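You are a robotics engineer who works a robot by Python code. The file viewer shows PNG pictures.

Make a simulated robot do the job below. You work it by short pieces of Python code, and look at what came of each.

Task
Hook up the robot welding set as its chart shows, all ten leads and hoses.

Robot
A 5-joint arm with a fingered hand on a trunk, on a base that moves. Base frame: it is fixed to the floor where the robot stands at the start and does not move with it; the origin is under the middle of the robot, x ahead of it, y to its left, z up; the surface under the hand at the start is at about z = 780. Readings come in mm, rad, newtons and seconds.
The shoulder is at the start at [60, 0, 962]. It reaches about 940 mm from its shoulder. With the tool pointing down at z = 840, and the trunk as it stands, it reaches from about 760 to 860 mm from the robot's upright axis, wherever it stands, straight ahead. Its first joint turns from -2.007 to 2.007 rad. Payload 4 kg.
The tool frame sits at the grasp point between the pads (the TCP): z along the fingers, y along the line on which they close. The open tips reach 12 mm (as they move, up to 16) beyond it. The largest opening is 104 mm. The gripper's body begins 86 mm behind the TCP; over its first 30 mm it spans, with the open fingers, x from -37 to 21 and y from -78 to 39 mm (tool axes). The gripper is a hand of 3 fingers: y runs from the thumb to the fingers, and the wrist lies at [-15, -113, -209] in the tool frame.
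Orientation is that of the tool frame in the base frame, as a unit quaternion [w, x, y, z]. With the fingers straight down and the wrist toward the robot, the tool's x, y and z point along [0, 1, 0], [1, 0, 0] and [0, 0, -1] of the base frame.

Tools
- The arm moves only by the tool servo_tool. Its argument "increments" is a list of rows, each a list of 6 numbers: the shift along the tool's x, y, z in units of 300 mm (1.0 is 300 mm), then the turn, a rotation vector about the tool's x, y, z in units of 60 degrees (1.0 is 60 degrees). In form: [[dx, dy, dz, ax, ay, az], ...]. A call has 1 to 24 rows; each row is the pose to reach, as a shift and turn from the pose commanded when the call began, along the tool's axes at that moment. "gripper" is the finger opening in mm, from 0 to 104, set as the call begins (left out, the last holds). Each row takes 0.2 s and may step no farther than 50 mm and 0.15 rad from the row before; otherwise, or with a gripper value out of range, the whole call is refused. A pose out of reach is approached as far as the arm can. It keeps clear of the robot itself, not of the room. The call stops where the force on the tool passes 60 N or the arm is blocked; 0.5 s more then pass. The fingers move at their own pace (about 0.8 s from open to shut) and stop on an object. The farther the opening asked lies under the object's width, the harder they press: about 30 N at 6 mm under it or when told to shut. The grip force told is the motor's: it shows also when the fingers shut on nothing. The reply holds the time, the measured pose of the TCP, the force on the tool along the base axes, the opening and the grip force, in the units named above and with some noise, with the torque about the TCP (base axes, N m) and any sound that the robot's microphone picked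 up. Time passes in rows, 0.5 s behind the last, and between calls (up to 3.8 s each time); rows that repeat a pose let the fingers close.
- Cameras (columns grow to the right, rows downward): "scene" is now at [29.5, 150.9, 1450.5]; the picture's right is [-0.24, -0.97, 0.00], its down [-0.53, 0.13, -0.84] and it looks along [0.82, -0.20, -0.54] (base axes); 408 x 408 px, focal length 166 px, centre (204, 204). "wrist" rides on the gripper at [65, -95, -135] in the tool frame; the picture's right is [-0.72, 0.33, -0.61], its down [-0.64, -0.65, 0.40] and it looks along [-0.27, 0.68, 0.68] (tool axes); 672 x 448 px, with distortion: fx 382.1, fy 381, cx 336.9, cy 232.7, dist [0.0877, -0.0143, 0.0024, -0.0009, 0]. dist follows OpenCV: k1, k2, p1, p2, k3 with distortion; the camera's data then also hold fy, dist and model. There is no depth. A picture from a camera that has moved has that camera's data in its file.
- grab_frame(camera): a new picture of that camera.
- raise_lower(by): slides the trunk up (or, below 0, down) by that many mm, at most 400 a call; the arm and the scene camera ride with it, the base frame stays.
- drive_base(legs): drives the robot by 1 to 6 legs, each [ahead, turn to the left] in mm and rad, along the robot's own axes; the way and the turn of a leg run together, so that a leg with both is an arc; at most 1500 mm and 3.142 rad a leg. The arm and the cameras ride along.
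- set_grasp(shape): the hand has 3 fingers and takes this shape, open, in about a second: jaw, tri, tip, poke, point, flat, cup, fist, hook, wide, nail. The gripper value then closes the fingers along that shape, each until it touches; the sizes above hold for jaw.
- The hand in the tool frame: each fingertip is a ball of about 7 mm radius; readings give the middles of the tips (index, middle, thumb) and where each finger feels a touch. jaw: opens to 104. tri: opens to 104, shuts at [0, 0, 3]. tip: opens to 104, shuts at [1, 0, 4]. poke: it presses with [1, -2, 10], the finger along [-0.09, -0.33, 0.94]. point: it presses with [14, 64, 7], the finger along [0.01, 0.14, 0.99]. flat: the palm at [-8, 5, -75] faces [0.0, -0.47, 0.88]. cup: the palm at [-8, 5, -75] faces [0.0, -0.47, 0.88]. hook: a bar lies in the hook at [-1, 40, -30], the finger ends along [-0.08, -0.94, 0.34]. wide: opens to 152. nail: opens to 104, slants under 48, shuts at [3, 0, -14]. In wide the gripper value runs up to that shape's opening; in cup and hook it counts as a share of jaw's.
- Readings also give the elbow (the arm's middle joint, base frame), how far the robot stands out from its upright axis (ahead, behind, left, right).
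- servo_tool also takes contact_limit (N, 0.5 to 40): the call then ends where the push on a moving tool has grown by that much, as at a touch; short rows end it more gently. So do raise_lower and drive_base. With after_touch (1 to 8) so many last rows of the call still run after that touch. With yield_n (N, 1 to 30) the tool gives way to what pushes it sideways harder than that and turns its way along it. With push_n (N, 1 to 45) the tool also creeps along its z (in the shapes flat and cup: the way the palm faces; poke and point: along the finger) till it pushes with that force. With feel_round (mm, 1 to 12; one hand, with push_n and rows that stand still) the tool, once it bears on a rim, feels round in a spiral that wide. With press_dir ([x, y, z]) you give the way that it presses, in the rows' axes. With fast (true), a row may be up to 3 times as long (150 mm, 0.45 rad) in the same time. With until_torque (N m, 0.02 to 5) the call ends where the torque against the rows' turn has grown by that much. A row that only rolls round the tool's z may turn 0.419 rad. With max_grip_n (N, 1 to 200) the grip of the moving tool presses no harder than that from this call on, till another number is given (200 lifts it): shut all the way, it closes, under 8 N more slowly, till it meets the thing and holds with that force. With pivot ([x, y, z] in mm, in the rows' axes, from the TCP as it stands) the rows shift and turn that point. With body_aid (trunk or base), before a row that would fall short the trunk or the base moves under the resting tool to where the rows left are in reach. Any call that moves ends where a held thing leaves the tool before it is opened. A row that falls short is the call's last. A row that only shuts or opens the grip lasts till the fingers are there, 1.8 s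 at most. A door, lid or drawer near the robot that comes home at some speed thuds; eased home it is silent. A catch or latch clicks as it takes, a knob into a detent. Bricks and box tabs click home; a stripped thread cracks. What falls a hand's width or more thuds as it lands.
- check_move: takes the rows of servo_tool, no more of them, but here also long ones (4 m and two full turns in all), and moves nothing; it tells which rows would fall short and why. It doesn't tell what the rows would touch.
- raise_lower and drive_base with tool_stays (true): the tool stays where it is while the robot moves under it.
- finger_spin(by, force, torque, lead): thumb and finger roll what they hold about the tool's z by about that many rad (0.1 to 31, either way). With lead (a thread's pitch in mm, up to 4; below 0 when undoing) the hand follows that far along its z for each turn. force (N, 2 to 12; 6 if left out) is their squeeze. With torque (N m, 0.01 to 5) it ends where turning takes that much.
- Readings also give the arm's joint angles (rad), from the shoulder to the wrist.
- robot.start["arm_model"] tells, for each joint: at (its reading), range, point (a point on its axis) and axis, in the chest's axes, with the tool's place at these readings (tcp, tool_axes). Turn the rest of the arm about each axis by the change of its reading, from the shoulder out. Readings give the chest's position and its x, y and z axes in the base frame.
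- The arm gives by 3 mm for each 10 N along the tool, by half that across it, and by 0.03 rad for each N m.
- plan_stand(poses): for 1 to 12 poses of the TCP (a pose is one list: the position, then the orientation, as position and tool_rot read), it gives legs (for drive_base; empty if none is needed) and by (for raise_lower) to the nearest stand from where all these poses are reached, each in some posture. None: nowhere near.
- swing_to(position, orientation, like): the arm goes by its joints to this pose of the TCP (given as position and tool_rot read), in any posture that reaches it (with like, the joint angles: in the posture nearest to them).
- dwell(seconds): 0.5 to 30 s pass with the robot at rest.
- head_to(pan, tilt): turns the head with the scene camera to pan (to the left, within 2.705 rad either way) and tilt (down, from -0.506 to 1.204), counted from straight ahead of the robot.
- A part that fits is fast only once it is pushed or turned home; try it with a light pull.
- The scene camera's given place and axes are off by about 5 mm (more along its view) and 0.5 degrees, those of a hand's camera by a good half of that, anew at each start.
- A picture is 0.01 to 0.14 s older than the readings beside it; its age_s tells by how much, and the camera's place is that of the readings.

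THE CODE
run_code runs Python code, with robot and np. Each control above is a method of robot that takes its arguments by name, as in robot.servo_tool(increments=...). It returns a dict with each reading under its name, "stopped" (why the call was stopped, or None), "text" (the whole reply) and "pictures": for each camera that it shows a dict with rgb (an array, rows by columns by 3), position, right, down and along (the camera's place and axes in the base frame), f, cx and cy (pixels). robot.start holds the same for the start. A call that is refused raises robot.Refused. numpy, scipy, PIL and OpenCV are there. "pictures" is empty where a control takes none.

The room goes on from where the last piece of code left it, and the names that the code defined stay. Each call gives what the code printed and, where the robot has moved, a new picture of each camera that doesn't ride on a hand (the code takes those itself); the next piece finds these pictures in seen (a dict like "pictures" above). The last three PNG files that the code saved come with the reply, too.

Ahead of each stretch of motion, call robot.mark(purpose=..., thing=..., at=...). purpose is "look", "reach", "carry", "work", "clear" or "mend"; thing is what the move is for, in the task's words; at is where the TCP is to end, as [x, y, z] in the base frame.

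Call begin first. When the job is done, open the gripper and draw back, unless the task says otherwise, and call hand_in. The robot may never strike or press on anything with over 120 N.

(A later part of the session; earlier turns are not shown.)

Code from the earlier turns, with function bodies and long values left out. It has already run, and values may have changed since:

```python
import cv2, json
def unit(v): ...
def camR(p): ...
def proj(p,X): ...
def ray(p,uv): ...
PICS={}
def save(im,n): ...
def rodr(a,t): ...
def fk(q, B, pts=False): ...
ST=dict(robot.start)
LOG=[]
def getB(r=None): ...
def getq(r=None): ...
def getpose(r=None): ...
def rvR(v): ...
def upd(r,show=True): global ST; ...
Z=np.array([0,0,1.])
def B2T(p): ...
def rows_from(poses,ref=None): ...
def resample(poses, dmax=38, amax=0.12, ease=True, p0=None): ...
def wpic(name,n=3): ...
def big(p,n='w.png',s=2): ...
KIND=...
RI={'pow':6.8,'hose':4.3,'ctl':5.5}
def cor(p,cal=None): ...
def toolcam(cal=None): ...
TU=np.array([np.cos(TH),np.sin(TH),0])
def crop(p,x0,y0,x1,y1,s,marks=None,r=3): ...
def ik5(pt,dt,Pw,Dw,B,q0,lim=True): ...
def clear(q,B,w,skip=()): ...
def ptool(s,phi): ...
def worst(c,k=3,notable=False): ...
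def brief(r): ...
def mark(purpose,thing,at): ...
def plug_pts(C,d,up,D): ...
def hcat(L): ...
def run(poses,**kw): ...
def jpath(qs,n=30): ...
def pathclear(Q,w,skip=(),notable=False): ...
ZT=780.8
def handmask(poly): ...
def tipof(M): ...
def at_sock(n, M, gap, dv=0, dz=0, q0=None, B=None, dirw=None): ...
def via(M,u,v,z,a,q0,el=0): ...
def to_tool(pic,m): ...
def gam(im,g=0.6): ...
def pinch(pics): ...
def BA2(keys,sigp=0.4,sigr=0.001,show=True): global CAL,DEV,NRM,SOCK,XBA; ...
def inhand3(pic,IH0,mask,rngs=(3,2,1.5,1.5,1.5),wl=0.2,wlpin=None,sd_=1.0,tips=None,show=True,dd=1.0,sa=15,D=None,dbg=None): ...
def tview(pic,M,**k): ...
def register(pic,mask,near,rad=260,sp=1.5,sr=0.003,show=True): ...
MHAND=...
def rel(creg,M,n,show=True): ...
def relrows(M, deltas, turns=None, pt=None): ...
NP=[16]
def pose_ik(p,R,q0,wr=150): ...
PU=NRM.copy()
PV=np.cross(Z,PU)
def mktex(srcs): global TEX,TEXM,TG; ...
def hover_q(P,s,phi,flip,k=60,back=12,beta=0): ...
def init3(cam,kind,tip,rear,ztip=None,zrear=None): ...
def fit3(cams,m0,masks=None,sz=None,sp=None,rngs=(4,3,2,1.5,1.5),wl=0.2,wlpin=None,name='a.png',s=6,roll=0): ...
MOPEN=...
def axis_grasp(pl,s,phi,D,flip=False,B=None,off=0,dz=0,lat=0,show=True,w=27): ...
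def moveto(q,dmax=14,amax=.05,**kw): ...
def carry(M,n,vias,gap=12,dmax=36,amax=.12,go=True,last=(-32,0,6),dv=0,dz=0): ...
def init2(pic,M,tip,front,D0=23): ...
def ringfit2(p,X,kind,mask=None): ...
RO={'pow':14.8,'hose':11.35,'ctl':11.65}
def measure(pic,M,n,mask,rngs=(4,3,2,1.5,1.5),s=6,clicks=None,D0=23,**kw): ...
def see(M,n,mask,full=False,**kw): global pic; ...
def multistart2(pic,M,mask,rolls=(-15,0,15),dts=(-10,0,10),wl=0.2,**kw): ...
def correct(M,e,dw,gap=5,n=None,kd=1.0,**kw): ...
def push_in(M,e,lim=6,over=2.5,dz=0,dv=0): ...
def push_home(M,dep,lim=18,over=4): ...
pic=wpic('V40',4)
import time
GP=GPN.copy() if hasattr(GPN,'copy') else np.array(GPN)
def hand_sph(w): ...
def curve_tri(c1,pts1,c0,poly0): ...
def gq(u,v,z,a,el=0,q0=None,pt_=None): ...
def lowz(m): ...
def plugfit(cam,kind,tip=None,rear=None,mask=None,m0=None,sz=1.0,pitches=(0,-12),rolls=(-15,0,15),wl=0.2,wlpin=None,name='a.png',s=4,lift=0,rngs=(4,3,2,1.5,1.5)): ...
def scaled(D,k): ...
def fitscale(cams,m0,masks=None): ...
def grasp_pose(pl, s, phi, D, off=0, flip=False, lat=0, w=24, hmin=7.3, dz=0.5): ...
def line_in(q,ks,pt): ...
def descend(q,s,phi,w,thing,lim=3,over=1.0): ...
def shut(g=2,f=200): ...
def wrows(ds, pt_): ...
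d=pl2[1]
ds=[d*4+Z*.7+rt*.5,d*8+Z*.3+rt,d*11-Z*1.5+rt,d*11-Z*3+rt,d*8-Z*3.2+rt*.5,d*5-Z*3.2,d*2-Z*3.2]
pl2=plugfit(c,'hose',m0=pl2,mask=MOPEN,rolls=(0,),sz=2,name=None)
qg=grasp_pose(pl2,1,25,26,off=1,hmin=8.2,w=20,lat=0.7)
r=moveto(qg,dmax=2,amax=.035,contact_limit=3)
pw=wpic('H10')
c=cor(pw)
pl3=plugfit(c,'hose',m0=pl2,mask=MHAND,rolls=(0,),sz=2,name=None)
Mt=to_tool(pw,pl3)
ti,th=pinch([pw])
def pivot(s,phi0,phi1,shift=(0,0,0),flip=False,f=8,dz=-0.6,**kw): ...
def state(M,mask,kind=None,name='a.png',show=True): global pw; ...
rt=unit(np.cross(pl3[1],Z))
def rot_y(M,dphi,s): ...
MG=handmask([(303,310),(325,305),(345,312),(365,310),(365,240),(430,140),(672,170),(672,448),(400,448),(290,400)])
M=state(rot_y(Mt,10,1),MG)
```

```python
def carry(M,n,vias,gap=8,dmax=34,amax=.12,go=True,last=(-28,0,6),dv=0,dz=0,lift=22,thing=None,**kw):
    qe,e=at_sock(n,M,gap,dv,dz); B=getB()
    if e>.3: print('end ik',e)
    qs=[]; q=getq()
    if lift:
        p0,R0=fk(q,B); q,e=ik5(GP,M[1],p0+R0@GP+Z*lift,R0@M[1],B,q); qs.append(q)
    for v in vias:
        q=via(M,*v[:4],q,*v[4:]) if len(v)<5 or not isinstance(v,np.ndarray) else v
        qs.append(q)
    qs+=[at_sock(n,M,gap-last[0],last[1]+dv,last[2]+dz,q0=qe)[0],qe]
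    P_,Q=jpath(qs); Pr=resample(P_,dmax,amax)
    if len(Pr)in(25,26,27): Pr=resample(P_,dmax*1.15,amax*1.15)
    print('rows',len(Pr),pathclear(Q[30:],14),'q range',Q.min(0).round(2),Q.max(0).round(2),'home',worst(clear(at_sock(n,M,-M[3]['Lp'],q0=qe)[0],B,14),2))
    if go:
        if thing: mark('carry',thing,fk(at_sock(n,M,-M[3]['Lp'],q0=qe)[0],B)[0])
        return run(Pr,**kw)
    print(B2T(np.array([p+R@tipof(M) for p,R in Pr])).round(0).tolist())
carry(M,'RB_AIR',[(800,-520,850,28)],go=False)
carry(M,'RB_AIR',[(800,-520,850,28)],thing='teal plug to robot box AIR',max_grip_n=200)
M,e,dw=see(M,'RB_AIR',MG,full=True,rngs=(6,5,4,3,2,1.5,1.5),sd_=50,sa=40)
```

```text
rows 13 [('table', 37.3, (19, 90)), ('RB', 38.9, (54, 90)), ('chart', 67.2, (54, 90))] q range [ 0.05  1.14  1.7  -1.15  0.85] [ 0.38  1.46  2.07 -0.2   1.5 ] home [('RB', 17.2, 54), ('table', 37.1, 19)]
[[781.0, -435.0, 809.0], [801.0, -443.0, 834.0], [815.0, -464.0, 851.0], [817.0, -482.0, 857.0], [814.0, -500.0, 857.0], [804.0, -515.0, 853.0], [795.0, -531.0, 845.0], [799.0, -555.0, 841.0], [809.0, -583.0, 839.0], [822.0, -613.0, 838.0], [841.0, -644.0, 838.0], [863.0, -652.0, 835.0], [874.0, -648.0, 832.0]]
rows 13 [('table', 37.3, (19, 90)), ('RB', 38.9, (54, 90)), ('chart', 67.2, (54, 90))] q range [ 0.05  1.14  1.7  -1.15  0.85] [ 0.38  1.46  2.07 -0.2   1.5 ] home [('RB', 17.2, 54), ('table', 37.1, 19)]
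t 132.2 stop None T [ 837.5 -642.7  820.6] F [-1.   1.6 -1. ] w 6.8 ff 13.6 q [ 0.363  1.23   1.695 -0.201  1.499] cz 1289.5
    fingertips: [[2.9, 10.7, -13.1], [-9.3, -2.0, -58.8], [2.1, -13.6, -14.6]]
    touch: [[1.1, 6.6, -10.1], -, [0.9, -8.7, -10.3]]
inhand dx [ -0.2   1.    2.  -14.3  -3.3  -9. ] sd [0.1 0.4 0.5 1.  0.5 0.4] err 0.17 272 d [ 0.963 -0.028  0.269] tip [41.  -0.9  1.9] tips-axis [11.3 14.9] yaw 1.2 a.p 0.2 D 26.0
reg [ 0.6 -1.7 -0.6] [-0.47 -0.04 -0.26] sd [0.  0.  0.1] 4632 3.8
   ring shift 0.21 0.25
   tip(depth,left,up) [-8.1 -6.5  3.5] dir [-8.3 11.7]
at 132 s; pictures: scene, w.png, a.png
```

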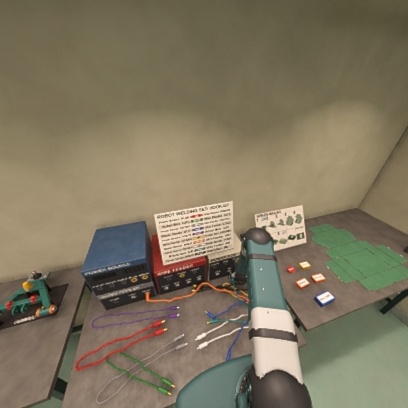

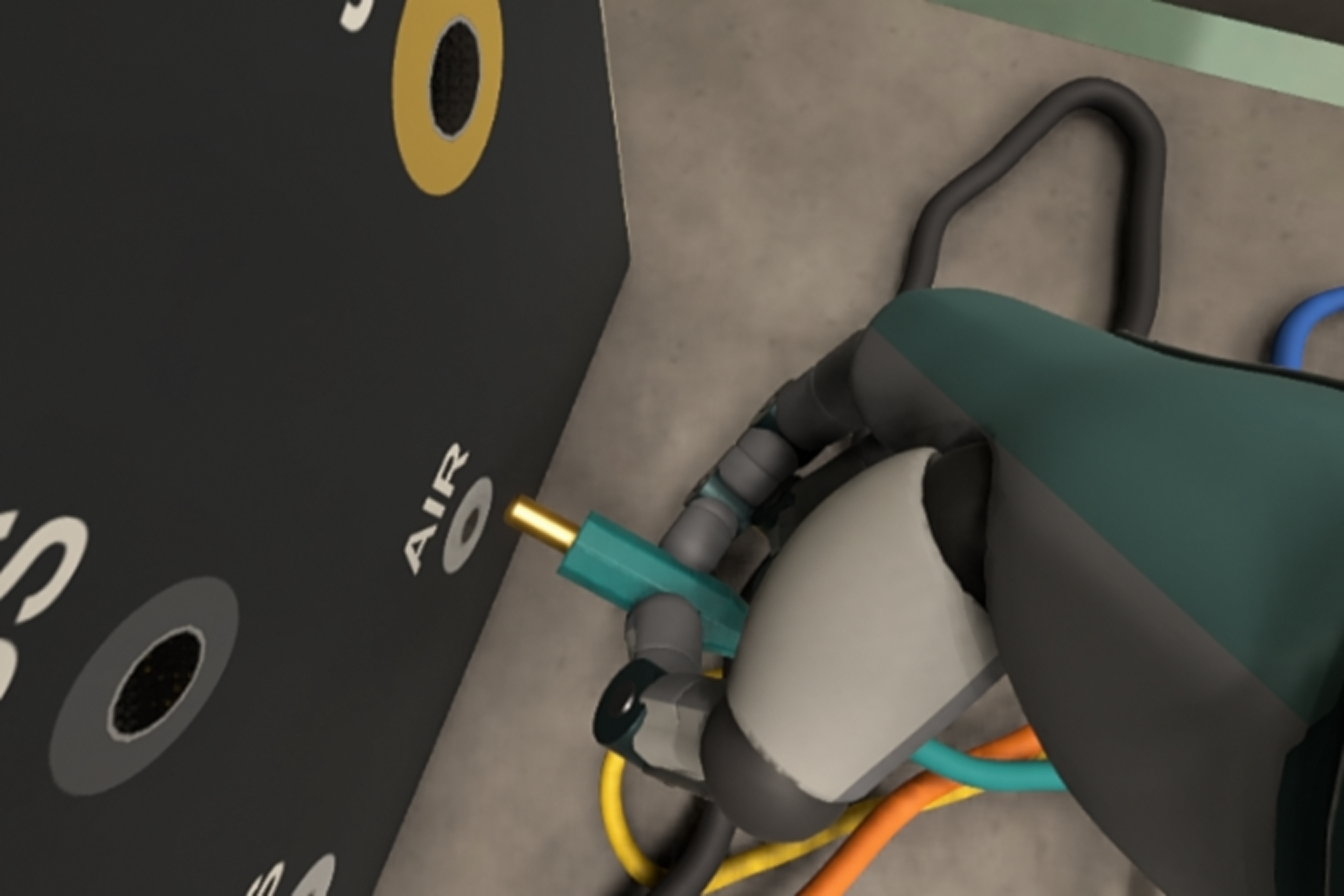

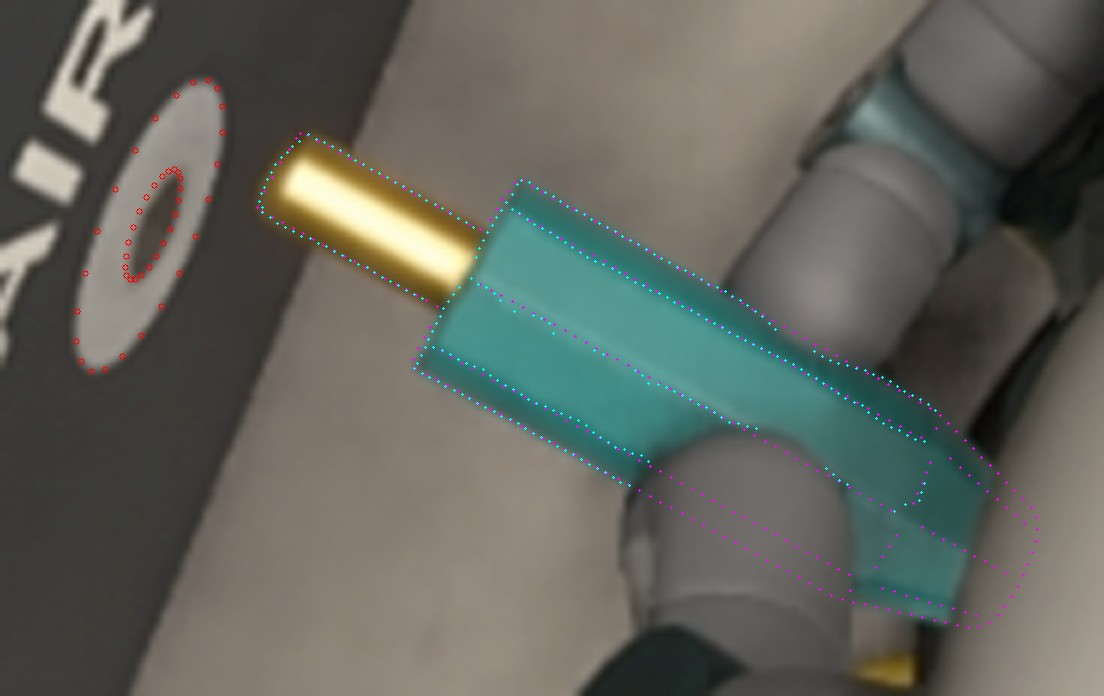

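```python
def ygrip(k=3):
    ys=[]; w0=LOG[-1]['gripper_width']
    L=[l for l in LOG[-k:] if np.abs(np.array(l['fingertips'])-np.array(LOG[-1]['fingertips']))[[0,2]].max()<.45]
    T=np.array(LOG[-1]['fingertips']); yt=(T[0,1]+T[2,1])/2+.3
    for l in L:
        t=l.get('touch')
        if t and t[0] is not None and t[2] is not None: ys.append((t[0][1]+t[2][1])/2)
    return yt,ys
def rescale(M,k): c=toolcam()['position']; return (c+(M[0]-c)*k,M[1],M[2],M[3])
def yfix(M,w=0.6,show=True):
    yt,ys=ygrip(); yg=np.mean([yt]+ys); T=np.array(LOG[-1]['fingertips']); G=(T[0]+T[2])/2; A=M[0]-M[1]*((M[0]-G)@M[1]); c=toolcam()['position']
    k=(yg-c[1])/(A[1]-c[1]); 
    if show: print('   y axis',A[1].round(2),'tips',round(yt,2),'touch',np.round(ys,2),'range diff',round((k-1)*172,1),'out',(A-G).round(1),'phi',round(np.degrees(np.arcsin(M[1][2])),1))
    return rescale(M,1+(k-1)*w)
def plugmask(M,mask):
    mh=mask.copy(); m2=np.zeros_like(mh)
    for X in plug_pts(*M): cv2.fillConvexPoly(m2,cv2.convexHull(proj(toolcam(),X).round().astype(np.int32)),1)
    mh[cv2.dilate(m2,np.ones((5,5),np.uint8))>0]=0; return mh
def see(M,n,mask,full=False,rngs=(4,3,2,1.5,1.5),w=0.6,s=5,clicks=None,new=True,img=True,ring=True,ms=False,**kw):
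    global pic,creg,Mraw
    if new: NP[0]+=1; pic=wpic('V%d'%NP[0],4)
    if full: big(pic)
    dbg=[]
    if clicks: M=init2(pic,M,*clicks,D0=26)
    if ms: M=multistart2(pic,M,mask,sd_=50,sa=40,rngs=rngs,**kw); rngs=(2,1.5,1.5)
    Mraw=inhand3(pic,M,mask,dbg=dbg,rngs=rngs,sd_=50,sa=40,**kw); M=yfix(Mraw,w); mh=plugmask(Mraw,mask)
    cr=register(pic,mh,SOCK[n],rad=150); X=ringfit2(cr,SOCK[n],KIND[n],mh) if ring else None
    if X is not None:
        print('   ring shift',((X-SOCK[n])@PV).round(2),(X-SOCK[n])[2].round(2)); v=unit(X-cr['position']); sh=SOCK[n]-X; sh-=v*(sh@v); cr=dict(cr,position=cr['position']+sh)
    p,R,e=rel(cr,M,n); creg=cr; t=p+R@tipof(M); v=unit(t-cr['position']); vv=np.array([v@PU,v@PV,v[2]]); print('   ray',vv.round(2),'if on face',(e-vv*e[0]/vv[0]).round(1))
    pts=[SOCK[n]+r*(np.cos(a)*PV+np.sin(a)*Z) for a in np.linspace(0,6.28,24) for r in(RO[KIND[n]],RI[KIND[n]])]; mk=(np.array(pts)-p)@R
    A=np.vstack([proj(toolcam(),np.vstack(plug_pts(*M))),proj(toolcam(),mk)]); box=(*np.maximum(A.min(0)-8,0).astype(int),*np.minimum(A.max(0)+8,[672,448]).astype(int))
    if img: save(tview(pic,Mraw,box=box,data=dbg[0],s=s,marks=mk),'a.png')
    d=R@M[1]; return M,e,np.degrees([d@PV,d[2]])
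M,e,dw=see(M,'RB_AIR',MG,new=False,img=False)
mark('carry','teal plug to robot box AIR',getpose()[0]+TU*20)
correct(M,e,dw,gap=3.5,kd=.5); print(worst(clear(getq(),getB(),14)))
M,e,dw=see(M,'RB_AIR',MG)
```

```text
inhand dx [ 0.1 -0.4 -0.6  2.6 -1.   0. ] sd [0.2 0.3 0.4 1.2 0.5 0.3] err 0.18 266 d [0.952 0.001 0.307] tip [40.7 -0.2  2.8] tips-axis [11.5 14.1] yaw 2.9 a.p 0.25 D 26.1
   y axis -0.27 tips -1.15 touch [-1.05] range diff -1.5 out [-1.3  1.2  3.9] phi 17.9
reg [ 0.6 -1.7 -0.6] [-0.47 -0.04 -0.26] sd [0.  0.  0.1] 4636 3.8
   ring shift 0.21 0.25
   tip(depth,left,up) [-8.1 -6.5  3.1] dir [-8.6  8.9]
   ray [ 0.25 -0.09 -0.96] if on face [  0.   -9.5 -27.7]
t 133.3 stop None T [ 839.6 -638.8  818.7] F [-0.6 -0.6 -0.6] w 6.7 ff 17.6 q [ 0.356  1.23   1.637 -0.07   1.429] cz 1289.5
    fingertips: [[3.0, 10.2, -12.9], [-9.3, -2.0, -58.8], [2.1, -13.6, -14.6]]
    touch: [[2.0, 6.0, -10.4], -, [1.4, -8.8, -11.4]]
[('RB', 21.7, 54), ('table', 34.3, 2), ('chart', 50.0, 54)]
inhand dx [-0.8  1.   2.2 -3.   0.8  0.4] sd [0.1 0.4 0.6 1.  0.4 0.4] err 0.2 267 d [ 0.965 -0.026  0.262] tip [40.6 -0.7  2.5] tips-axis [11.1 15.4] yaw 1.7 a.p 0.19 D 25.7
   y axis 0.35 tips -1.4 touch [-1.4] range diff -3.0 out [-1.5  2.   5.6] phi 15.2
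reg [ 0.9 -2.3 -0.2] [-0.18  0.04 -0.07] sd [0.  0.  0.1] 5139 4.2
   ring shift 0.1 0.21
   tip(depth,left,up) [-2.7 -0.7  1. ] dir [-4.5  7.5]
   ray [ 0.18 -0.07 -0.98] if on face [  0.   -1.7 -13.7]
at 133 s; pictures: scene, a.png
```

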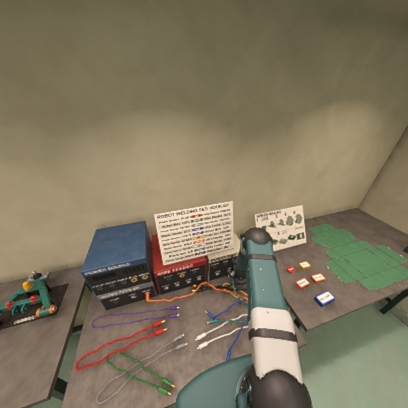

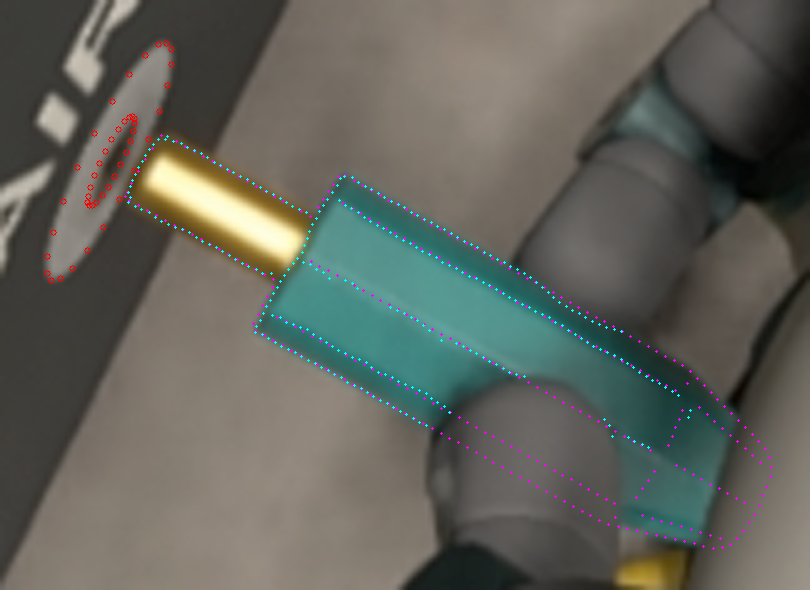

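```python
def slide_in(M,e,up0=0,down=5,f=2.2,step=0.5,pre=2,**kw):
    B=getB(); p0,R0=fk(getq(),B); g=max(0,-e[0]-1.0)
    ds=[(g*x,-e[1],up0) for x in np.linspace(0,1,pre+1)[1:]]+[(g,-e[1],up0-k) for k in np.arange(0,abs(down)+.01,step)*np.sign(down)]
    r=upd(robot.servo_tool(increments=relrows(M,ds),push_n=f,press_dir=[float(x) for x in R0.T@PU],**kw),False); brief(r)
    p1,R1=fk(getq(),getB()); m=(p1+R1@tipof(M))-(p0+R0@tipof(M)); print('   moved',np.round([m@PU,m@PV,m[2]],1),'depth about',round(e[0]+m@PU,1)); return r
mark('work','teal plug into robot box AIR',getpose()[0]+TU*18)
slide_in(M,e,0,4.5)
M,e,dw=see(M,'RB_AIR',MG,w=1,ring=False)
```

```text
t 136.0 stop None T [ 842.5 -637.9  815.3] F [-0.2 -0.3  0.3] w 6.6 ff 13.5 q [ 0.353  1.244  1.62  -0.066  1.433] cz 1289.5
    fingertips: [[4.1, 10.2, -12.8], [-9.3, -2.0, -58.8], [1.3, -13.3, -15.1]]
    touch: [[2.0, 4.4, -9.4], -, [-0.5, -7.9, -10.4]]
   moved [ 2.4  0.7 -4.3] depth about -0.4
inhand dx [ -0.5   1.3   1.8 -11.9   1.8  -4. ] sd [0.1 0.3 0.5 1.9 0.7 0.4] err 0.18 249 d [ 0.991 -0.112  0.072] tip [41.6 -3.8 -4.4] tips-axis [11.2 16. ] yaw 0.8 a.p -0.01 D 24.2
   y axis 0.64 tips -1.25 touch [-1.75] range diff -3.7 out [-0.2  2.2  6.7] phi 4.2
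reg [ 1.3 -1.5 -0.6] [-0.22  0.06 -0.13] sd [0.  0.  0.1] 4772 4.1
   tip(depth,left,up) [-2.3 -0.   5.3] dir [-5.8 19.1]
   ray [ 0.18 -0.07 -0.98] if on face [ 0.  -0.9 -7.2]
at 136 s; pictures: scene, a.png
```

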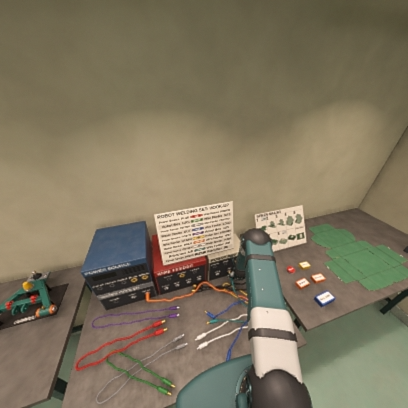

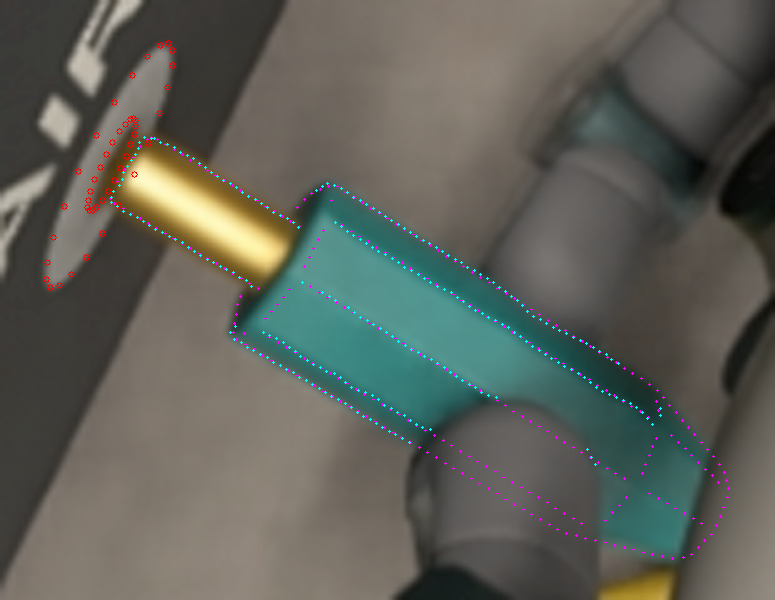

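```python
M,e,dw=see(M,'RB_AIR',MG,w=1,ring=False,ms=True,s=7)
save(gam(crop(pic,220,225,400,350,7),.8),'b.png')
```

```text
scores [(197, [40.6, 0.1, 0.6]), (188, [41.4, -1.1, -0.9]), (187, [41.4, -1.1, -0.9]), (176, [41.5, -1.4, -1.3]), (155, [41.4, -3.5, -4.3])]
inhand dx [ -0.2   1.9   2.6 -14.2   4.9  -0.4] sd [0.1 0.4 0.6 2.4 0.8 0.4] err 0.18 246 d [ 0.992 -0.117  0.055] tip [41.5 -3.8 -4.8] tips-axis [11.2 16.3] yaw 0.4 a.p -0.03 D 23.9
   y axis 0.76 tips -1.25 touch [-1.75] range diff -3.9 out [-0.1  2.3  7. ] phi 3.2
reg [ 1.3 -1.4 -0.5] [-0.22  0.05 -0.13] sd [0.  0.  0.1] 4782 4.4
   tip(depth,left,up) [-2.7 -0.   5.9] dir [-6.  20.1]
   ray [ 0.18 -0.07 -0.98] if on face [ 0.  -1.2 -8.8]
at 136 s; pictures: a.png, b.png
```

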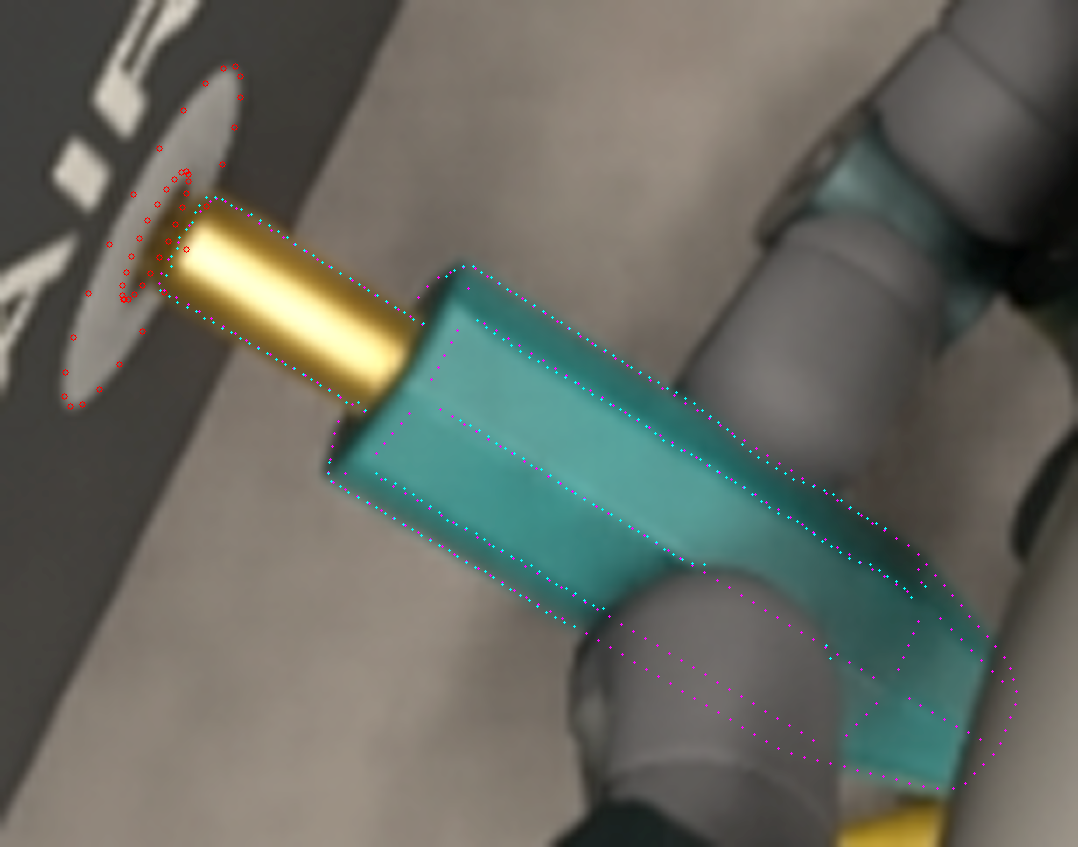

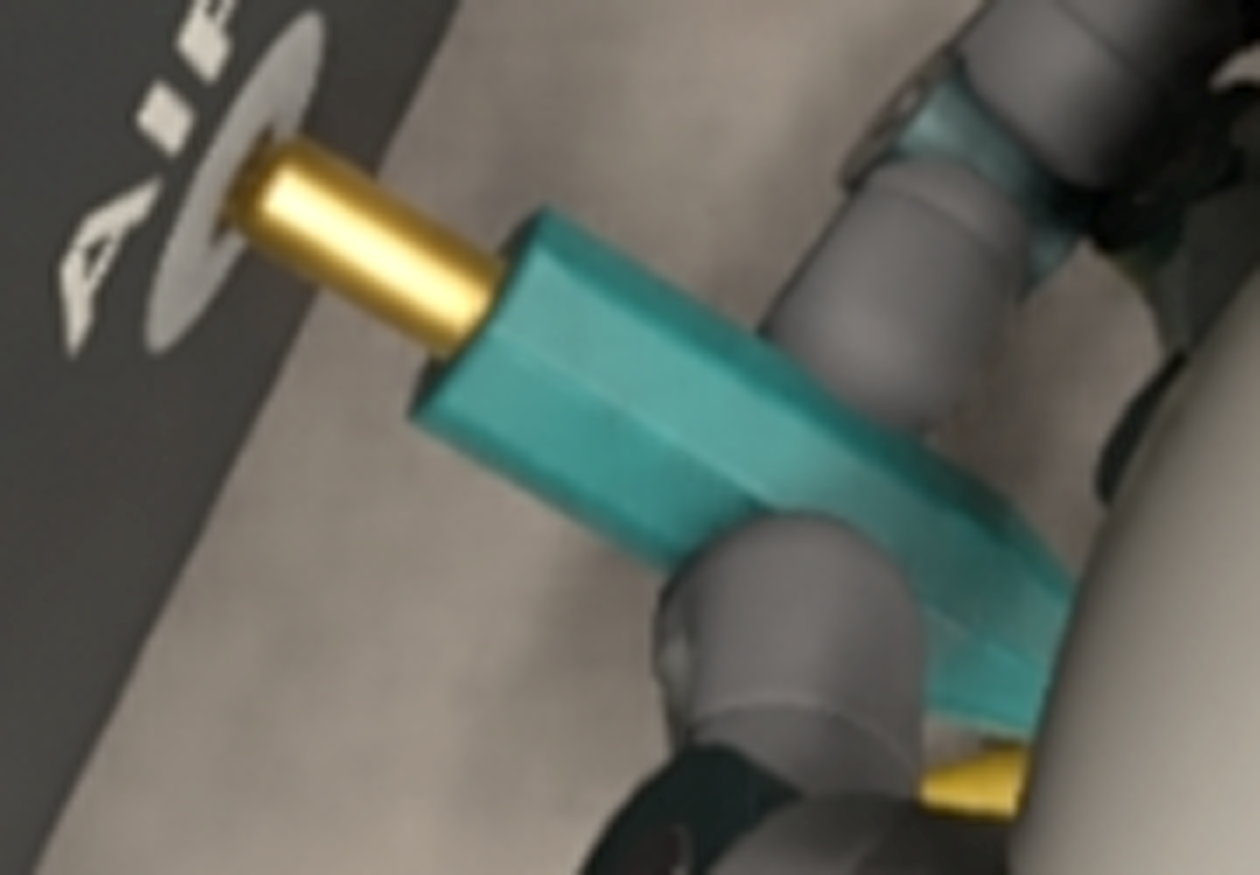

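```python
def toolreg():
    tc=toolcam(); R=camR(creg)@camR(tc).T; return creg['position']-R@tc['position'],R
def pinchpt(M):
    T=np.array(LOG[-1]['fingertips']); G=(T[0]+T[2])/2; return M[0]-M[1]*((M[0]-G)@M[1])
def square_rows(M,n,dt,dd,nr=8,hold=2,dv=0,dz=0):
    # bring the pinch point onto the socket's axis, with the tool direction dt along the axis; dd = change of depth
    p,R=toolreg(); A=pinchpt(M); o=p+R@A-SOCK[n]; print('   pinch point off',np.round([o@PU,o@PV,o[2]],1))
    B=getB(); q=getq(); p0,R0=fk(q,B); a0=p0+R0@A; d0=R0@dt; d1=R0@R.T@PU; out=[]
    for x in list((1-np.cos(np.linspace(0,np.pi,nr+1)[1:]))/2)+[1]*hold:
        q,er=ik5(A,dt,a0+x*(PV*(dv-o@PV)+Z*(dz-o[2])+PU*dd),d0*(1-x)+d1*x,B,q); out.append(fk(q,B))
    print('   turn',np.degrees(np.arccos(min(1,d0@d1))).round(1),worst(clear(q,B,14),2))
    return rows_from(out,(p0,R0)),[float(x) for x in R0.T@PU]
dt=unit([np.cos(np.radians(27)),-0.06,np.sin(np.radians(27))])
rows,pd=square_rows(M,'RB_AIR',dt,-1.5,nr=9)
r=upd(robot.servo_tool(increments=rows,push_n=2.8,press_dir=pd),False); brief(r)
A=pinchpt(M); M=(A+dt*25,dt,M[2],M[3])
M,e,dw=see(M,'RB_AIR',MG,w=1,ring=False,ms=True,s=6)
```

```text
pinch point off [-40.1   4.2  -8.2]
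   turn 3.6 [('RB', 26.0, 54), ('table', 37.7, 2)]
t 139.0 stop None T [ 844.  -641.4  823.3] F [-2.3  0.2 -0.8] w 4.9 ff 30.0 q [ 0.358  1.223  1.644 -0.087  1.489] cz 1289.5
    mean force: [-3.47, 0.28, -1.04]
    fingertips: [[4.1, 10.2, -12.8], [-9.3, -2.0, -58.8], [1.1, -11.9, -15.1]]
    touch: [[3.5, 6.3, -10.8], -, [0.9, -7.5, -9.2]]
scores [(67, [40.7, -11.8, -7.2]), (60, [41.9, -13.6, -10.1]), (30, [33.3, 8.9, 20.4]), (29, [30.4, 5.6, 16.3]), (23, [32.6, 5.0, 15.6])]
inhand dx [ 1.8 -4.4 -5.8  0.1 -0.8  2.4] sd [0.5 1.2 1.6 1.1 0.9 0.7] err 0.52 120 d [0.871 0.063 0.486] tip [ 42.5 -15.7 -13. ] tips-axis [33.8 19.4] yaw 13.1 a.p 0.43 D 19.0
   y axis -17.89 tips -0.55 touch [-0.6] range diff 37.0 out [ 10.  -17.  -15.7] phi 29.1
reg [ 1.  -2.5 -1.1] [-0.13  0.08 -0.09] sd [0. 0. 0.] 5128 4.2
   tip(depth,left,up) [-1.8 -0.9 -7.6] dir [-4.7 -5.8]
   ray [ 0.18 -0.04 -0.98] if on face [  0.   -1.2 -17.1]
at 139 s; pictures: scene, a.png
```

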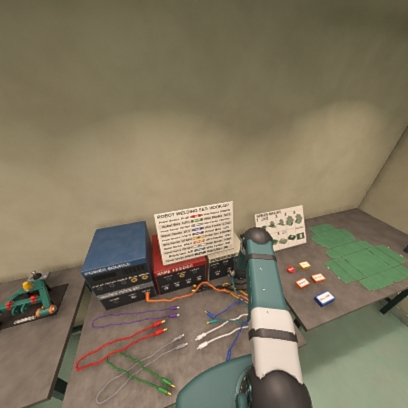

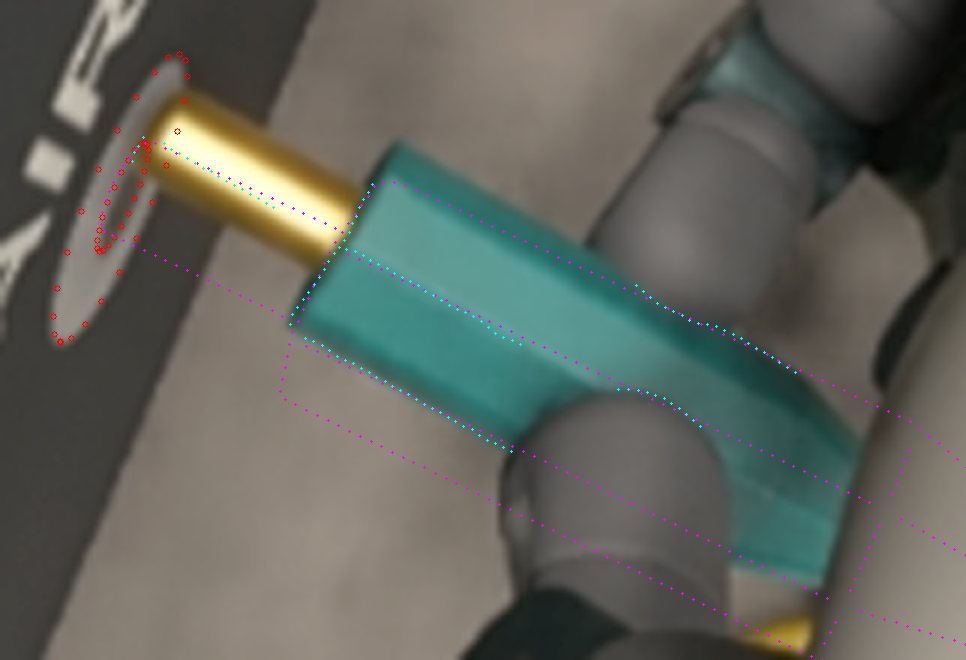

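```python
from scipy.ndimage import distance_transform_edt
SS=3
_gx,_gy=np.meshgrid((np.arange(672*SS)+.5)/SS-.5,(np.arange(448*SS)+.5)/SS-.5)
_K=np.array([[382.1,0,336.9],[0,381,232.7],[0,0,1]]); _und=cv2.undistortPointsIter(np.stack([_gx,_gy],-1).reshape(-1,1,2).astype(np.float32),_K,np.array([0.0877,-0.0143,0.0024,-0.0009,0]),None,None,(3,30,1e-9)).reshape(448*SS,672*SS,2)
RAYS=np.concatenate([_und,np.ones((448*SS,672*SS,1),np.float32)],2); RAYS/=np.linalg.norm(RAYS,axis=2,keepdims=True); RAYS=RAYS.astype(np.float32)
c=toolcam(); print(camR(c)@RAYS[300*SS+1,250*SS+1], ray(c,[[250,300]]))
print(sorted(PICS)[-40:], NP)
```

```text
[-0.211  0.478  0.853] [[-0.211  0.478  0.853]]
['V24', 'V25', 'V27', 'V28', 'V29', 'V30', 'V31', 'V40', 'W0', 'W1', 'W10', 'W11', 'W12', 'W13', 'W14', 'W15', 'W16', 'W17', 'W18', 'W19', 'W2', 'W20', 'W21', 'W22', 'W23', 'W24', 'W25', 'W26', 'W27', 'W28', 'W29', 'W3', 'W30', 'W4', 'W5', 'W6', 'W7', 'W8', 'W9', 'w_now'] [31]
at 139 s; pictures: none, as the robot has not moved
```

```python
_a8=np.arange(8)*np.pi/4; _a20=np.arange(20)*np.pi/10
def _hit(N,b,o,r):
    den=r@N.T.astype(np.float32); num=(b-N@o).astype(np.float32); 
    with np.errstate(divide='ignore',invalid='ignore'): t=num/den
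    ti=np.where(den<0,t,-1e9); k=ti.argmax(1); tin=ti[np.arange(len(k)),k]; tout=np.where(den>0,t,1e9).min(1)
    return tin<tout,tin,k
NB=18*3+9+3+1
def basis(Mc,box,sel):
    # Mc in camera frame; sel = flat indices of ROI pixels to cast
    C,d,up,D=Mc; e2=unit(up-d*(up@d)); e1=np.cross(d,e2); E=np.stack([e1,e2,d],1); o=-C@E
    x0,y0,x1,y1=box; w,h=x1-x0,y1-y0; r=(sel[0]@E.astype(np.float32)); pix=sel[1]
    m=(D['W']-D['Wr'])/2/D['Lt']; cs=np.c_[np.cos(_a8),np.sin(_a8)]
    N=np.vstack([np.c_[cs,np.zeros(8)],np.c_[cs,-m*np.ones(8)],[[0,0,1],[0,0,-1]]]); b=np.r_[[D['W']/2]*8,[D['W']/2+D['L']*m]*8,0,D['L']+D['Lt']]
    hb,tb,kb=_hit(N,b,o,r); s=o[2]+tb*r[:,2]
    Rp=D['Dp']/2; ch=D.get('ch',.6); n2=np.hypot(r[:,0],r[:,1]); l=(o[0]*r[:,1]-o[1]*r[:,0])/n2/Rp; sc=o[2]-r[:,2]*(o[0]*r[:,0]+o[1]*r[:,1])/n2**2
    cand=np.where((np.abs(l)<1.03)&(sc>-3*Rp)&(sc<D['Lp']+3*Rp))[0]; cs2=np.c_[np.cos(_a20),np.sin(_a20)]
    N2=np.vstack([np.c_[cs2,np.zeros(20)],np.c_[cs2,np.ones(20)],[[0,0,1],[0,0,-1]]]); b2=np.r_[[Rp*.996]*20,[Rp+D['Lp']-ch]*20,D['Lp'],0.5]
    hp,tp,kp=_hit(N2,b2,o,r[cand]); v=hp&(~hb[cand]|(tp<tb[cand])); ip=cand[v]; kp=kp[v]; hb[ip]=False
    ib=np.where(hb)[0]; k=kb[ib]; u=np.where(k<8,-s[ib]/D['L']*2,np.where(k<16,(-s[ib]-D['L'])/D['Lt'],0)); u=np.clip(u,0,1.9999); j=u.astype(int); f=u-j
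    lp=np.clip(l[ip],-1,.9999); up_=np.where(kp<20,(lp+1)*4,np.where(kp<40,9+(lp+1),12)); jp=up_.astype(int); fp=up_-jp
    idx=np.r_[(k*3+j)*w*h+pix[ib],(k*3+j+1)*w*h+pix[ib],(54+jp)*w*h+pix[ip],np.minimum(55+jp,NB-1)*w*h+pix[ip]]; wt=np.r_[1-f,f,1-fp,fp]
    return np.bincount(idx,wt/SS**2,NB*w*h).reshape(NB,h,w).astype(np.float32)
def pfit(cam,M0,mask=None,prior=None,sig=0.85,its=(2.0,1.4,0,0,0,0),dims=(),c0=5.,name=None,s=6,show=True,zoomres=4):
    Rc=camR(cam); pc=cam['position']; img=cam['rgb'].astype(np.float32)
    uv=proj(cam,np.vstack(plug_pts(*M0))); box=(*np.maximum(uv.min(0)-12,0).astype(int),*np.minimum(uv.max(0)+13,[672,448]).astype(int)); x0,y0,x1,y1=box; w,h=x1-x0,y1-y0
    hull=np.zeros((h,w),np.uint8); cv2.fillConvexPoly(hull,cv2.convexHull((uv-[x0,y0]).round().astype(np.int32)),1); hull=cv2.dilate(hull,np.ones((17,17),np.uint8))
    hs=np.kron(hull,np.ones((SS,SS),np.uint8))>0; yy,xx=np.nonzero(hs); sel=(RAYS[y0*SS+yy,x0*SS+xx],(yy//SS)*w+xx//SS)
    ok=np.ones((h,w),bool) if mask is None else mask[y0:y1,x0:x1]>0; I0=img[y0:y1,x0:x1]
    C0,d0,u0,D0=M0; G0=C0-d0*8; vz=unit(G0-pc); vy=unit(np.cross(vz,d0)); vx=np.cross(vy,vz); vt=np.cross(d0,vy)
    def mod(x):
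        Rr=rvR(np.radians(x[3]*vt+x[4]*vy+x[5]*d0)); d=Rr@d0; D=dict(D0)
        for k_,a in zip(dims,x[6:]): D[k_]=D0.get(k_,.6)+a
        return G0+x[0]*vx+x[1]*vy+x[2]*vz+d*8,d,Rr@u0,D
    def cm(x): C,d,u,D=mod(x); return (C-pc)@Rc,d@Rc,u@Rc,D
    st=np.r_[.15,.15,2,.4,2,2,[.25]*len(dims)]; x=np.zeros(len(st)); Wt=None
    for ex in its:
        sg=np.hypot(sig,ex); I=cv2.GaussianBlur(I0,(0,0),ex) if ex else I0; bl=lambda a:cv2.GaussianBlur(a,(0,0),sg)
        Bs=basis(cm(x),box,sel); cov=Bs.sum(0); dist=distance_transform_edt(cov<.5); far=(dist>2.2*sg+.8)&ok
        ii=distance_transform_edt(~far,return_distances=False,return_indices=True); bg=cv2.GaussianBlur(I[ii[0],ii[1]],(0,0),1.0)
        use=(cv2.erode(ok.astype(np.uint8),np.ones((1+2*int(ex),)*2,np.uint8))>0)&(dist<2.2*sg+.3); act=np.where(Bs[:,use].sum(1)>0.02)[0]
        A=np.stack([bl(Bs[k])[use] for k in act],1).astype(float); y=(I-bg*(1-bl(cov))[...,None])[use].astype(float); Wt=np.ones(len(y))
        mb=np.median(I[(Bs[:54].sum(0)>.9)&ok],0); pm=np.where(act[:,None]<54,mb,[120,90,40.]); Lr=np.eye(NB)*.002
        for k in range(16):
            for j in (0,1): g=np.zeros(NB); g[k*3+j]=1; g[k*3+j+1]=-1; Lr+=np.outer(g,g)*.3
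        Lr=Lr[np.ix_(act,act)]
        for _ in range(4):
            col=pm+np.linalg.solve((A*Wt[:,None]).T@A+Lr,(A*Wt[:,None]).T@(y-A@pm)); res=y-A@col; Wt=1/(1+(res**2).mean(1)/c0**2)
        full=np.tile(mb,(NB,1)).astype(np.float32); full[54:]=[120,90,40]; full[act]=col
        def rend(Bs): return bl(np.tensordot(Bs,full,(0,0)))+bg*(1-bl(Bs.sum(0)))[...,None]
        J=[]
        for i in range(len(x)):
            dx=np.zeros(len(x)); dx[i]=st[i]*(1+ex*.5); J.append(((rend(basis(cm(x+dx),box,sel))-rend(basis(cm(x-dx),box,sel)))[use]/(2*dx[i])))
        J=np.stack(J,-1).astype(float); AW=(A*Wt[:,None]); P=np.linalg.solve(AW.T@A+Lr,AW.T); Jp=J-np.einsum('nk,kcp->ncp',A,np.einsum('kn,ncp->kcp',P,J))
        nz=(c0*2.2)**2; H=np.einsum('n,ncp,ncq->pq',Wt,Jp,Jp)/nz; g=np.einsum('n,ncp,nc->p',Wt,Jp,res)/nz
        H0=H.copy(); pr=np.r_[1/8,1/8,1/15,1/15,1/15,1/20,[1/1.]*len(dims)]**2; H=H+np.diag(pr); g=g-pr*x
        if prior is not None:
            r0=np.atleast_1d(prior(mod(x))); Jr=np.stack([(np.atleast_1d(prior(mod(x+np.eye(len(x))[i]*.01)))-r0)/.01 for i in range(len(x))],1); H+=Jr.T@Jr; g-=Jr.T@r0
        dx=np.linalg.solve(H,g)*1.15; dx*=min(1,1/np.abs(dx/np.r_[1.2,1.2,6,4,8,10,[1]*len(dims)]).max()); x=x+dx
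    sd=np.sqrt(np.diag(np.linalg.inv(H))); cost=np.log(1+(res**2).mean(1)/c0**2).mean()
    if show: print('pfit x',x.round(2),'last',dx[2:6].round(2),'sd',sd[2:].round(2),'cost',round(cost,3))
    if name:
        Rn=rend(basis(cm(x),box,sel)); df=np.where(use[...,None],128+(I0-Rn)*zoomres,60); z=lambda a:cv2.resize(np.clip(a,0,255).astype(np.uint8),None,fx=s,fy=s,interpolation=cv2.INTER_NEAREST)
        save(hcat([z(I0),z(df)]),name)
    return mod(x),cost
def tc(pic): return dict(toolcam(),rgb=pic['rgb'])
t0=time.time()
c=cor(PICS['H7']); m7=plugfit(c,'hose',(272,612),(517,697),mask=MOPEN,name=None,sz=5,pitches=(0,),rolls=(0,))
for sg in (0.6,0.8,1.0,1.2):
    m,cost=pfit(c,m7,MOPEN,sig=sg,name='a.png' if sg==.8 else None,s=4); print(sg,'low',lowz(m)-ZT,'pitch',np.degrees(m[1][2]))
print(time.time()-t0)
```

```text
plug mid [ 751.8 -457.1  787.1] low -1.3 ang 54.7 pitch -1.1 roll 0 err 0.15 scores [286]
pfit x [ 0.14 -0.01  2.09  0.05  3.26 -0.32] last [ 0.41 -0.01  0.17 -0.29] sd [0.18 0.03 0.19 0.18] cost 0.469
0.6 low -3.9107436851609236 pitch 1.8990007735477823
pfit x [ 0.15  0.01  2.09  0.08  3.53 -0.14] last [ 0.38  0.    0.11 -0.27] sd [0.18 0.03 0.2  0.19] cost 0.387
0.8 low -4.015532773581299 pitch 2.1558763235589633
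pfit x [ 0.09 -0.05  1.45  0.04  3.34  0.49] last [ 0.27  0.    0.09 -0.2 ] sd [0.19 0.03 0.21 0.2 ] cost 0.375
1.0 low -3.4246984540715175 pitch 1.9771988580001514
pfit x [ 0.07 -0.12  0.95 -0.01  3.17  1.05] last [ 0.26 -0.01  0.19 -0.13] sd [0.2  0.03 0.25 0.22] cost 0.377
1.2 low -2.9615703886494202 pitch 1.8111722204356748
4.685437202453613
at 139 s; pictures: a.png
```

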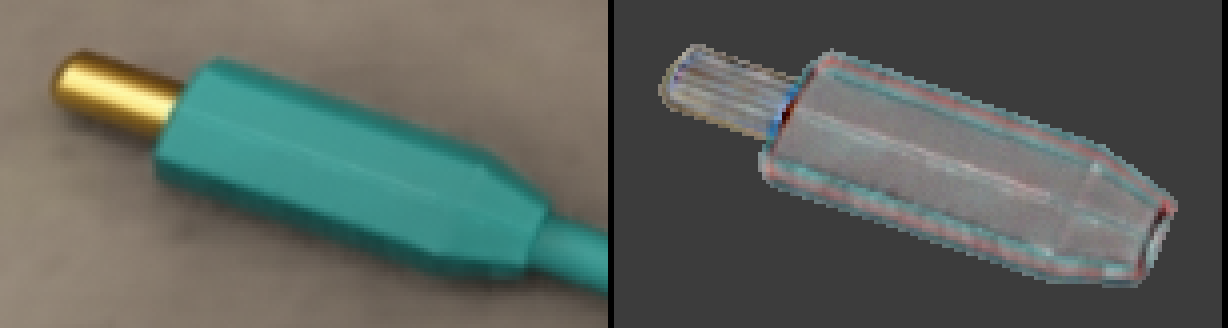

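```python
YC=np.array([[.299,.587,.114],[-.169,-.331,.5],[.5,-.419,-.081]],np.float32); SIG=[0.7,1.4]; GAM=[1.0]; CW=[1.0]
def pfit(cam,M0,mask=None,prior=None,its=(2.0,1.4,0,0,0,0,0),dims=(),c0=4.,name=None,s=5,show=True,zoomres=4,sig=None,g=None,out=None):
    sig=sig or SIG; g=g or GAM[0]; Rc=camR(cam); pc=cam['position']; rgb=cam['rgb'].astype(np.float32)
    uv=proj(cam,np.vstack(plug_pts(*M0))); box=(*np.maximum(uv.min(0)-12,0).astype(int),*np.minimum(uv.max(0)+13,[672,448]).astype(int)); x0,y0,x1,y1=box; w,h=x1-x0,y1-y0
    hull=np.zeros((h,w),np.uint8); cv2.fillConvexPoly(hull,cv2.convexHull((uv-[x0,y0]).round().astype(np.int32)),1); hull=cv2.dilate(hull,np.ones((17,17),np.uint8))
    hs=np.kron(hull,np.ones((SS,SS),np.uint8))>0; yy,xx=np.nonzero(hs); sel=(RAYS[y0*SS+yy,x0*SS+xx],(yy//SS)*w+xx//SS)
    ok=np.ones((h,w),bool) if mask is None else mask[y0:y1,x0:x1]>0; R0_=rgb[y0:y1,x0:x1]; I0=((R0_/110)**g*110/g)@YC.T
    C0,d0,u0,D0=M0; G0=C0-d0*8; vz=unit(G0-pc); vy=unit(np.cross(vz,d0)); vx=np.cross(vy,vz); vt=np.cross(d0,vy)
    def mod(x):
        Rr=rvR(np.radians(x[3]*vt+x[4]*vy+x[5]*d0)); d=Rr@d0; D=dict(D0)
        for k_,a in zip(dims,x[6:]): D[k_]=D0.get(k_,.6)+a
        return G0+x[0]*vx+x[1]*vy+x[2]*vz+d*8,d,Rr@u0,D
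    def cm(x): C,d,u,D=mod(x); return (C-pc)@Rc,d@Rc,u@Rc,D
    st=np.r_[.15,.15,2,.4,2,2,[.25]*len(dims)]; x=np.zeros(len(st)); GB=lambda a,s_:cv2.GaussianBlur(a,(0,0),s_)
    L0=np.eye(NB)*.002
    for k in range(16):
        for j in (0,1): gg=np.zeros(NB); gg[k*3+j]=1; gg[k*3+j+1]=-1; L0+=np.outer(gg,gg)*.3
    for ex in its:
        sgs=[np.hypot(a,ex) for a in (sig[0],sig[1],sig[1])]; I=GB(I0,ex) if ex else I0
        Bs=basis(cm(x),box,sel); cov=Bs.sum(0); dist=distance_transform_edt(cov<.5); bg=np.zeros_like(I)
        for c in range(3):
            far=(dist>2.2*sgs[c]+.6)&ok; ii=distance_transform_edt(~far,return_distances=False,return_indices=True); bg[...,c]=GB(np.ascontiguousarray(I[ii[0],ii[1],c]),1.0)
        use=(cv2.erode(ok.astype(np.uint8),np.ones((1+2*int(ex),)*2,np.uint8))>0)&(dist<2.2*sgs[0]+.6); act=np.where(Bs[:,use].sum(1)>0.02)[0]; Lr=L0[np.ix_(act,act)]
        As=[np.stack([GB(Bs[k],sg)[use] for k in act],1).astype(float) for sg in sgs[:2]]; As.append(As[1])
        y=np.stack([(I[...,c]-bg[...,c]*(1-GB(cov,sgs[c])))[use] for c in range(3)],1).astype(float); Wt=np.ones(len(y))
        mb=np.median(I[(Bs[:54].sum(0)>.9)&ok],0); full=np.tile(mb,(NB,1)).astype(np.float32); full[54:]=[95,-25,20]; pm=full[act].astype(float); res=np.zeros_like(y); cw=np.array([1,CW[0],CW[0]])
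        for _ in range(4):
            Ps=[np.linalg.solve((A*Wt[:,None]).T@A+Lr,(A*Wt[:,None]).T) for A in As[:2]]; Ps.append(Ps[1]); W_=Wt
            for c in range(3): col=pm[:,c]+Ps[c]@(y[:,c]-As[c]@pm[:,c]); full[act,c]=col; res[:,c]=y[:,c]-As[c]@col
            Wt=1/(1+((res*cw)**2).sum(1)/c0**2)
        def rend(Bs):
            F=np.tensordot(Bs,full,(0,0)); cv_=Bs.sum(0); return np.stack([GB(np.ascontiguousarray(F[...,c]),sgs[c])+bg[...,c]*(1-GB(cv_,sgs[c])) for c in range(3)],-1)
        J=[]
        for i in range(len(x)):
            dx=np.zeros(len(x)); dx[i]=st[i]*(1+ex*.5); J.append(((rend(basis(cm(x+dx),box,sel))-rend(basis(cm(x-dx),box,sel)))[use]/(2*dx[i])))
        J=np.stack(J,-1).astype(float); Jp=np.stack([(J[:,c]-As[c]@(Ps[c]@J[:,c]))*cw[c] for c in range(3)],1)
        nz=(c0*3)**2; H=np.einsum('n,ncp,ncq->pq',W_,Jp,Jp)/nz; gr=np.einsum('n,ncp,nc->p',W_,Jp,res*cw)/nz
        pr=np.r_[1/8,1/8,1/15,1/15,1/15,1/20,[1/1.]*len(dims)]**2; H=H+np.diag(pr); gr=gr-pr*x
        if prior is not None:
            r0=np.atleast_1d(prior(mod(x))); Jr=np.stack([(np.atleast_1d(prior(mod(x+np.eye(len(x))[i]*.01)))-r0)/.01 for i in range(len(x))],1); H+=Jr.T@Jr; gr-=Jr.T@r0
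        dx=np.linalg.solve(H,gr)*1.3; dx*=min(1,1/np.abs(dx/np.r_[1.2,1.2,6,4,8,10,[1]*len(dims)]).max()); x=x+dx
    sd=np.sqrt(np.diag(np.linalg.inv(H))); cost=np.log(1+((res*cw)**2).sum(1)/c0**2).mean()
    if show: print('pfit x',x.round(2),'last',dx[[2,4,5]].round(2),'sd',sd[[2,4,5]].round(2),'cost',round(cost,3))
    if name:
        Rn=rend(basis(cm(x),box,sel)); df=np.where(use[...,None],128+((I0-Rn)@np.linalg.inv(YC).T)*zoomres,60); z=lambda a:cv2.resize(np.clip(a,0,255).astype(np.uint8),None,fx=s,fy=s,interpolation=cv2.INTER_NEAREST)
        save(hcat([z(R0_),z(df)]),name)
    return mod(x),cost
MK7=MOPEN.copy(); cv2.fillPoly(MK7,[np.array([(258,335),(300,345),(300,375),(252,356)])],0)
m=m7
for g in (1.0,1.6,2.2):
  for sg in ([0.5,1.2],[0.7,1.2],[0.9,1.2],[0.7,1.6],[0.7,2.0]):
    m,cost=pfit(c,m,MK7,sig=sg,g=g,its=(0,)*5,show=False); print(g,sg,'cost',round(cost,3),'low',round(lowz(m)-ZT,1),'pitch',np.degrees(m[1][2]).round(1))
```

```text
1.0 [0.5, 1.2] cost 0.517 low -3.1 pitch 0.5
1.0 [0.7, 1.2] cost 0.448 low -4.1 pitch 1.8
1.0 [0.9, 1.2] cost 0.419 low -3.8 pitch 2.1
1.0 [0.7, 1.6] cost 0.451 low -4.5 pitch 2.2
1.0 [0.7, 2.0] cost 0.487 low -4.9 pitch 2.5
1.6 [0.5, 1.2] cost 0.524 low -2.8 pitch 1.2
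1.6 [0.7, 1.2] cost 0.456 low -3.0 pitch 1.6
1.6 [0.9, 1.2] cost 0.412 low -3.2 pitch 1.7
1.6 [0.7, 1.6] cost 0.477 low -3.3 pitch 1.9
1.6 [0.7, 2.0] cost 0.531 low -3.6 pitch 2.2
2.2 [0.5, 1.2] cost 0.594 low -2.7 pitch 1.2
2.2 [0.7, 1.2] cost 0.517 low -3.6 pitch 1.7
2.2 [0.9, 1.2] cost 0.468 low -4.1 pitch 2.1
2.2 [0.7, 1.6] cost 0.556 low -4.1 pitch 2.2
2.2 [0.7, 2.0] cost 0.622 low -4.7 pitch 2.8
at 139 s; pictures: none, as the robot has not moved
```

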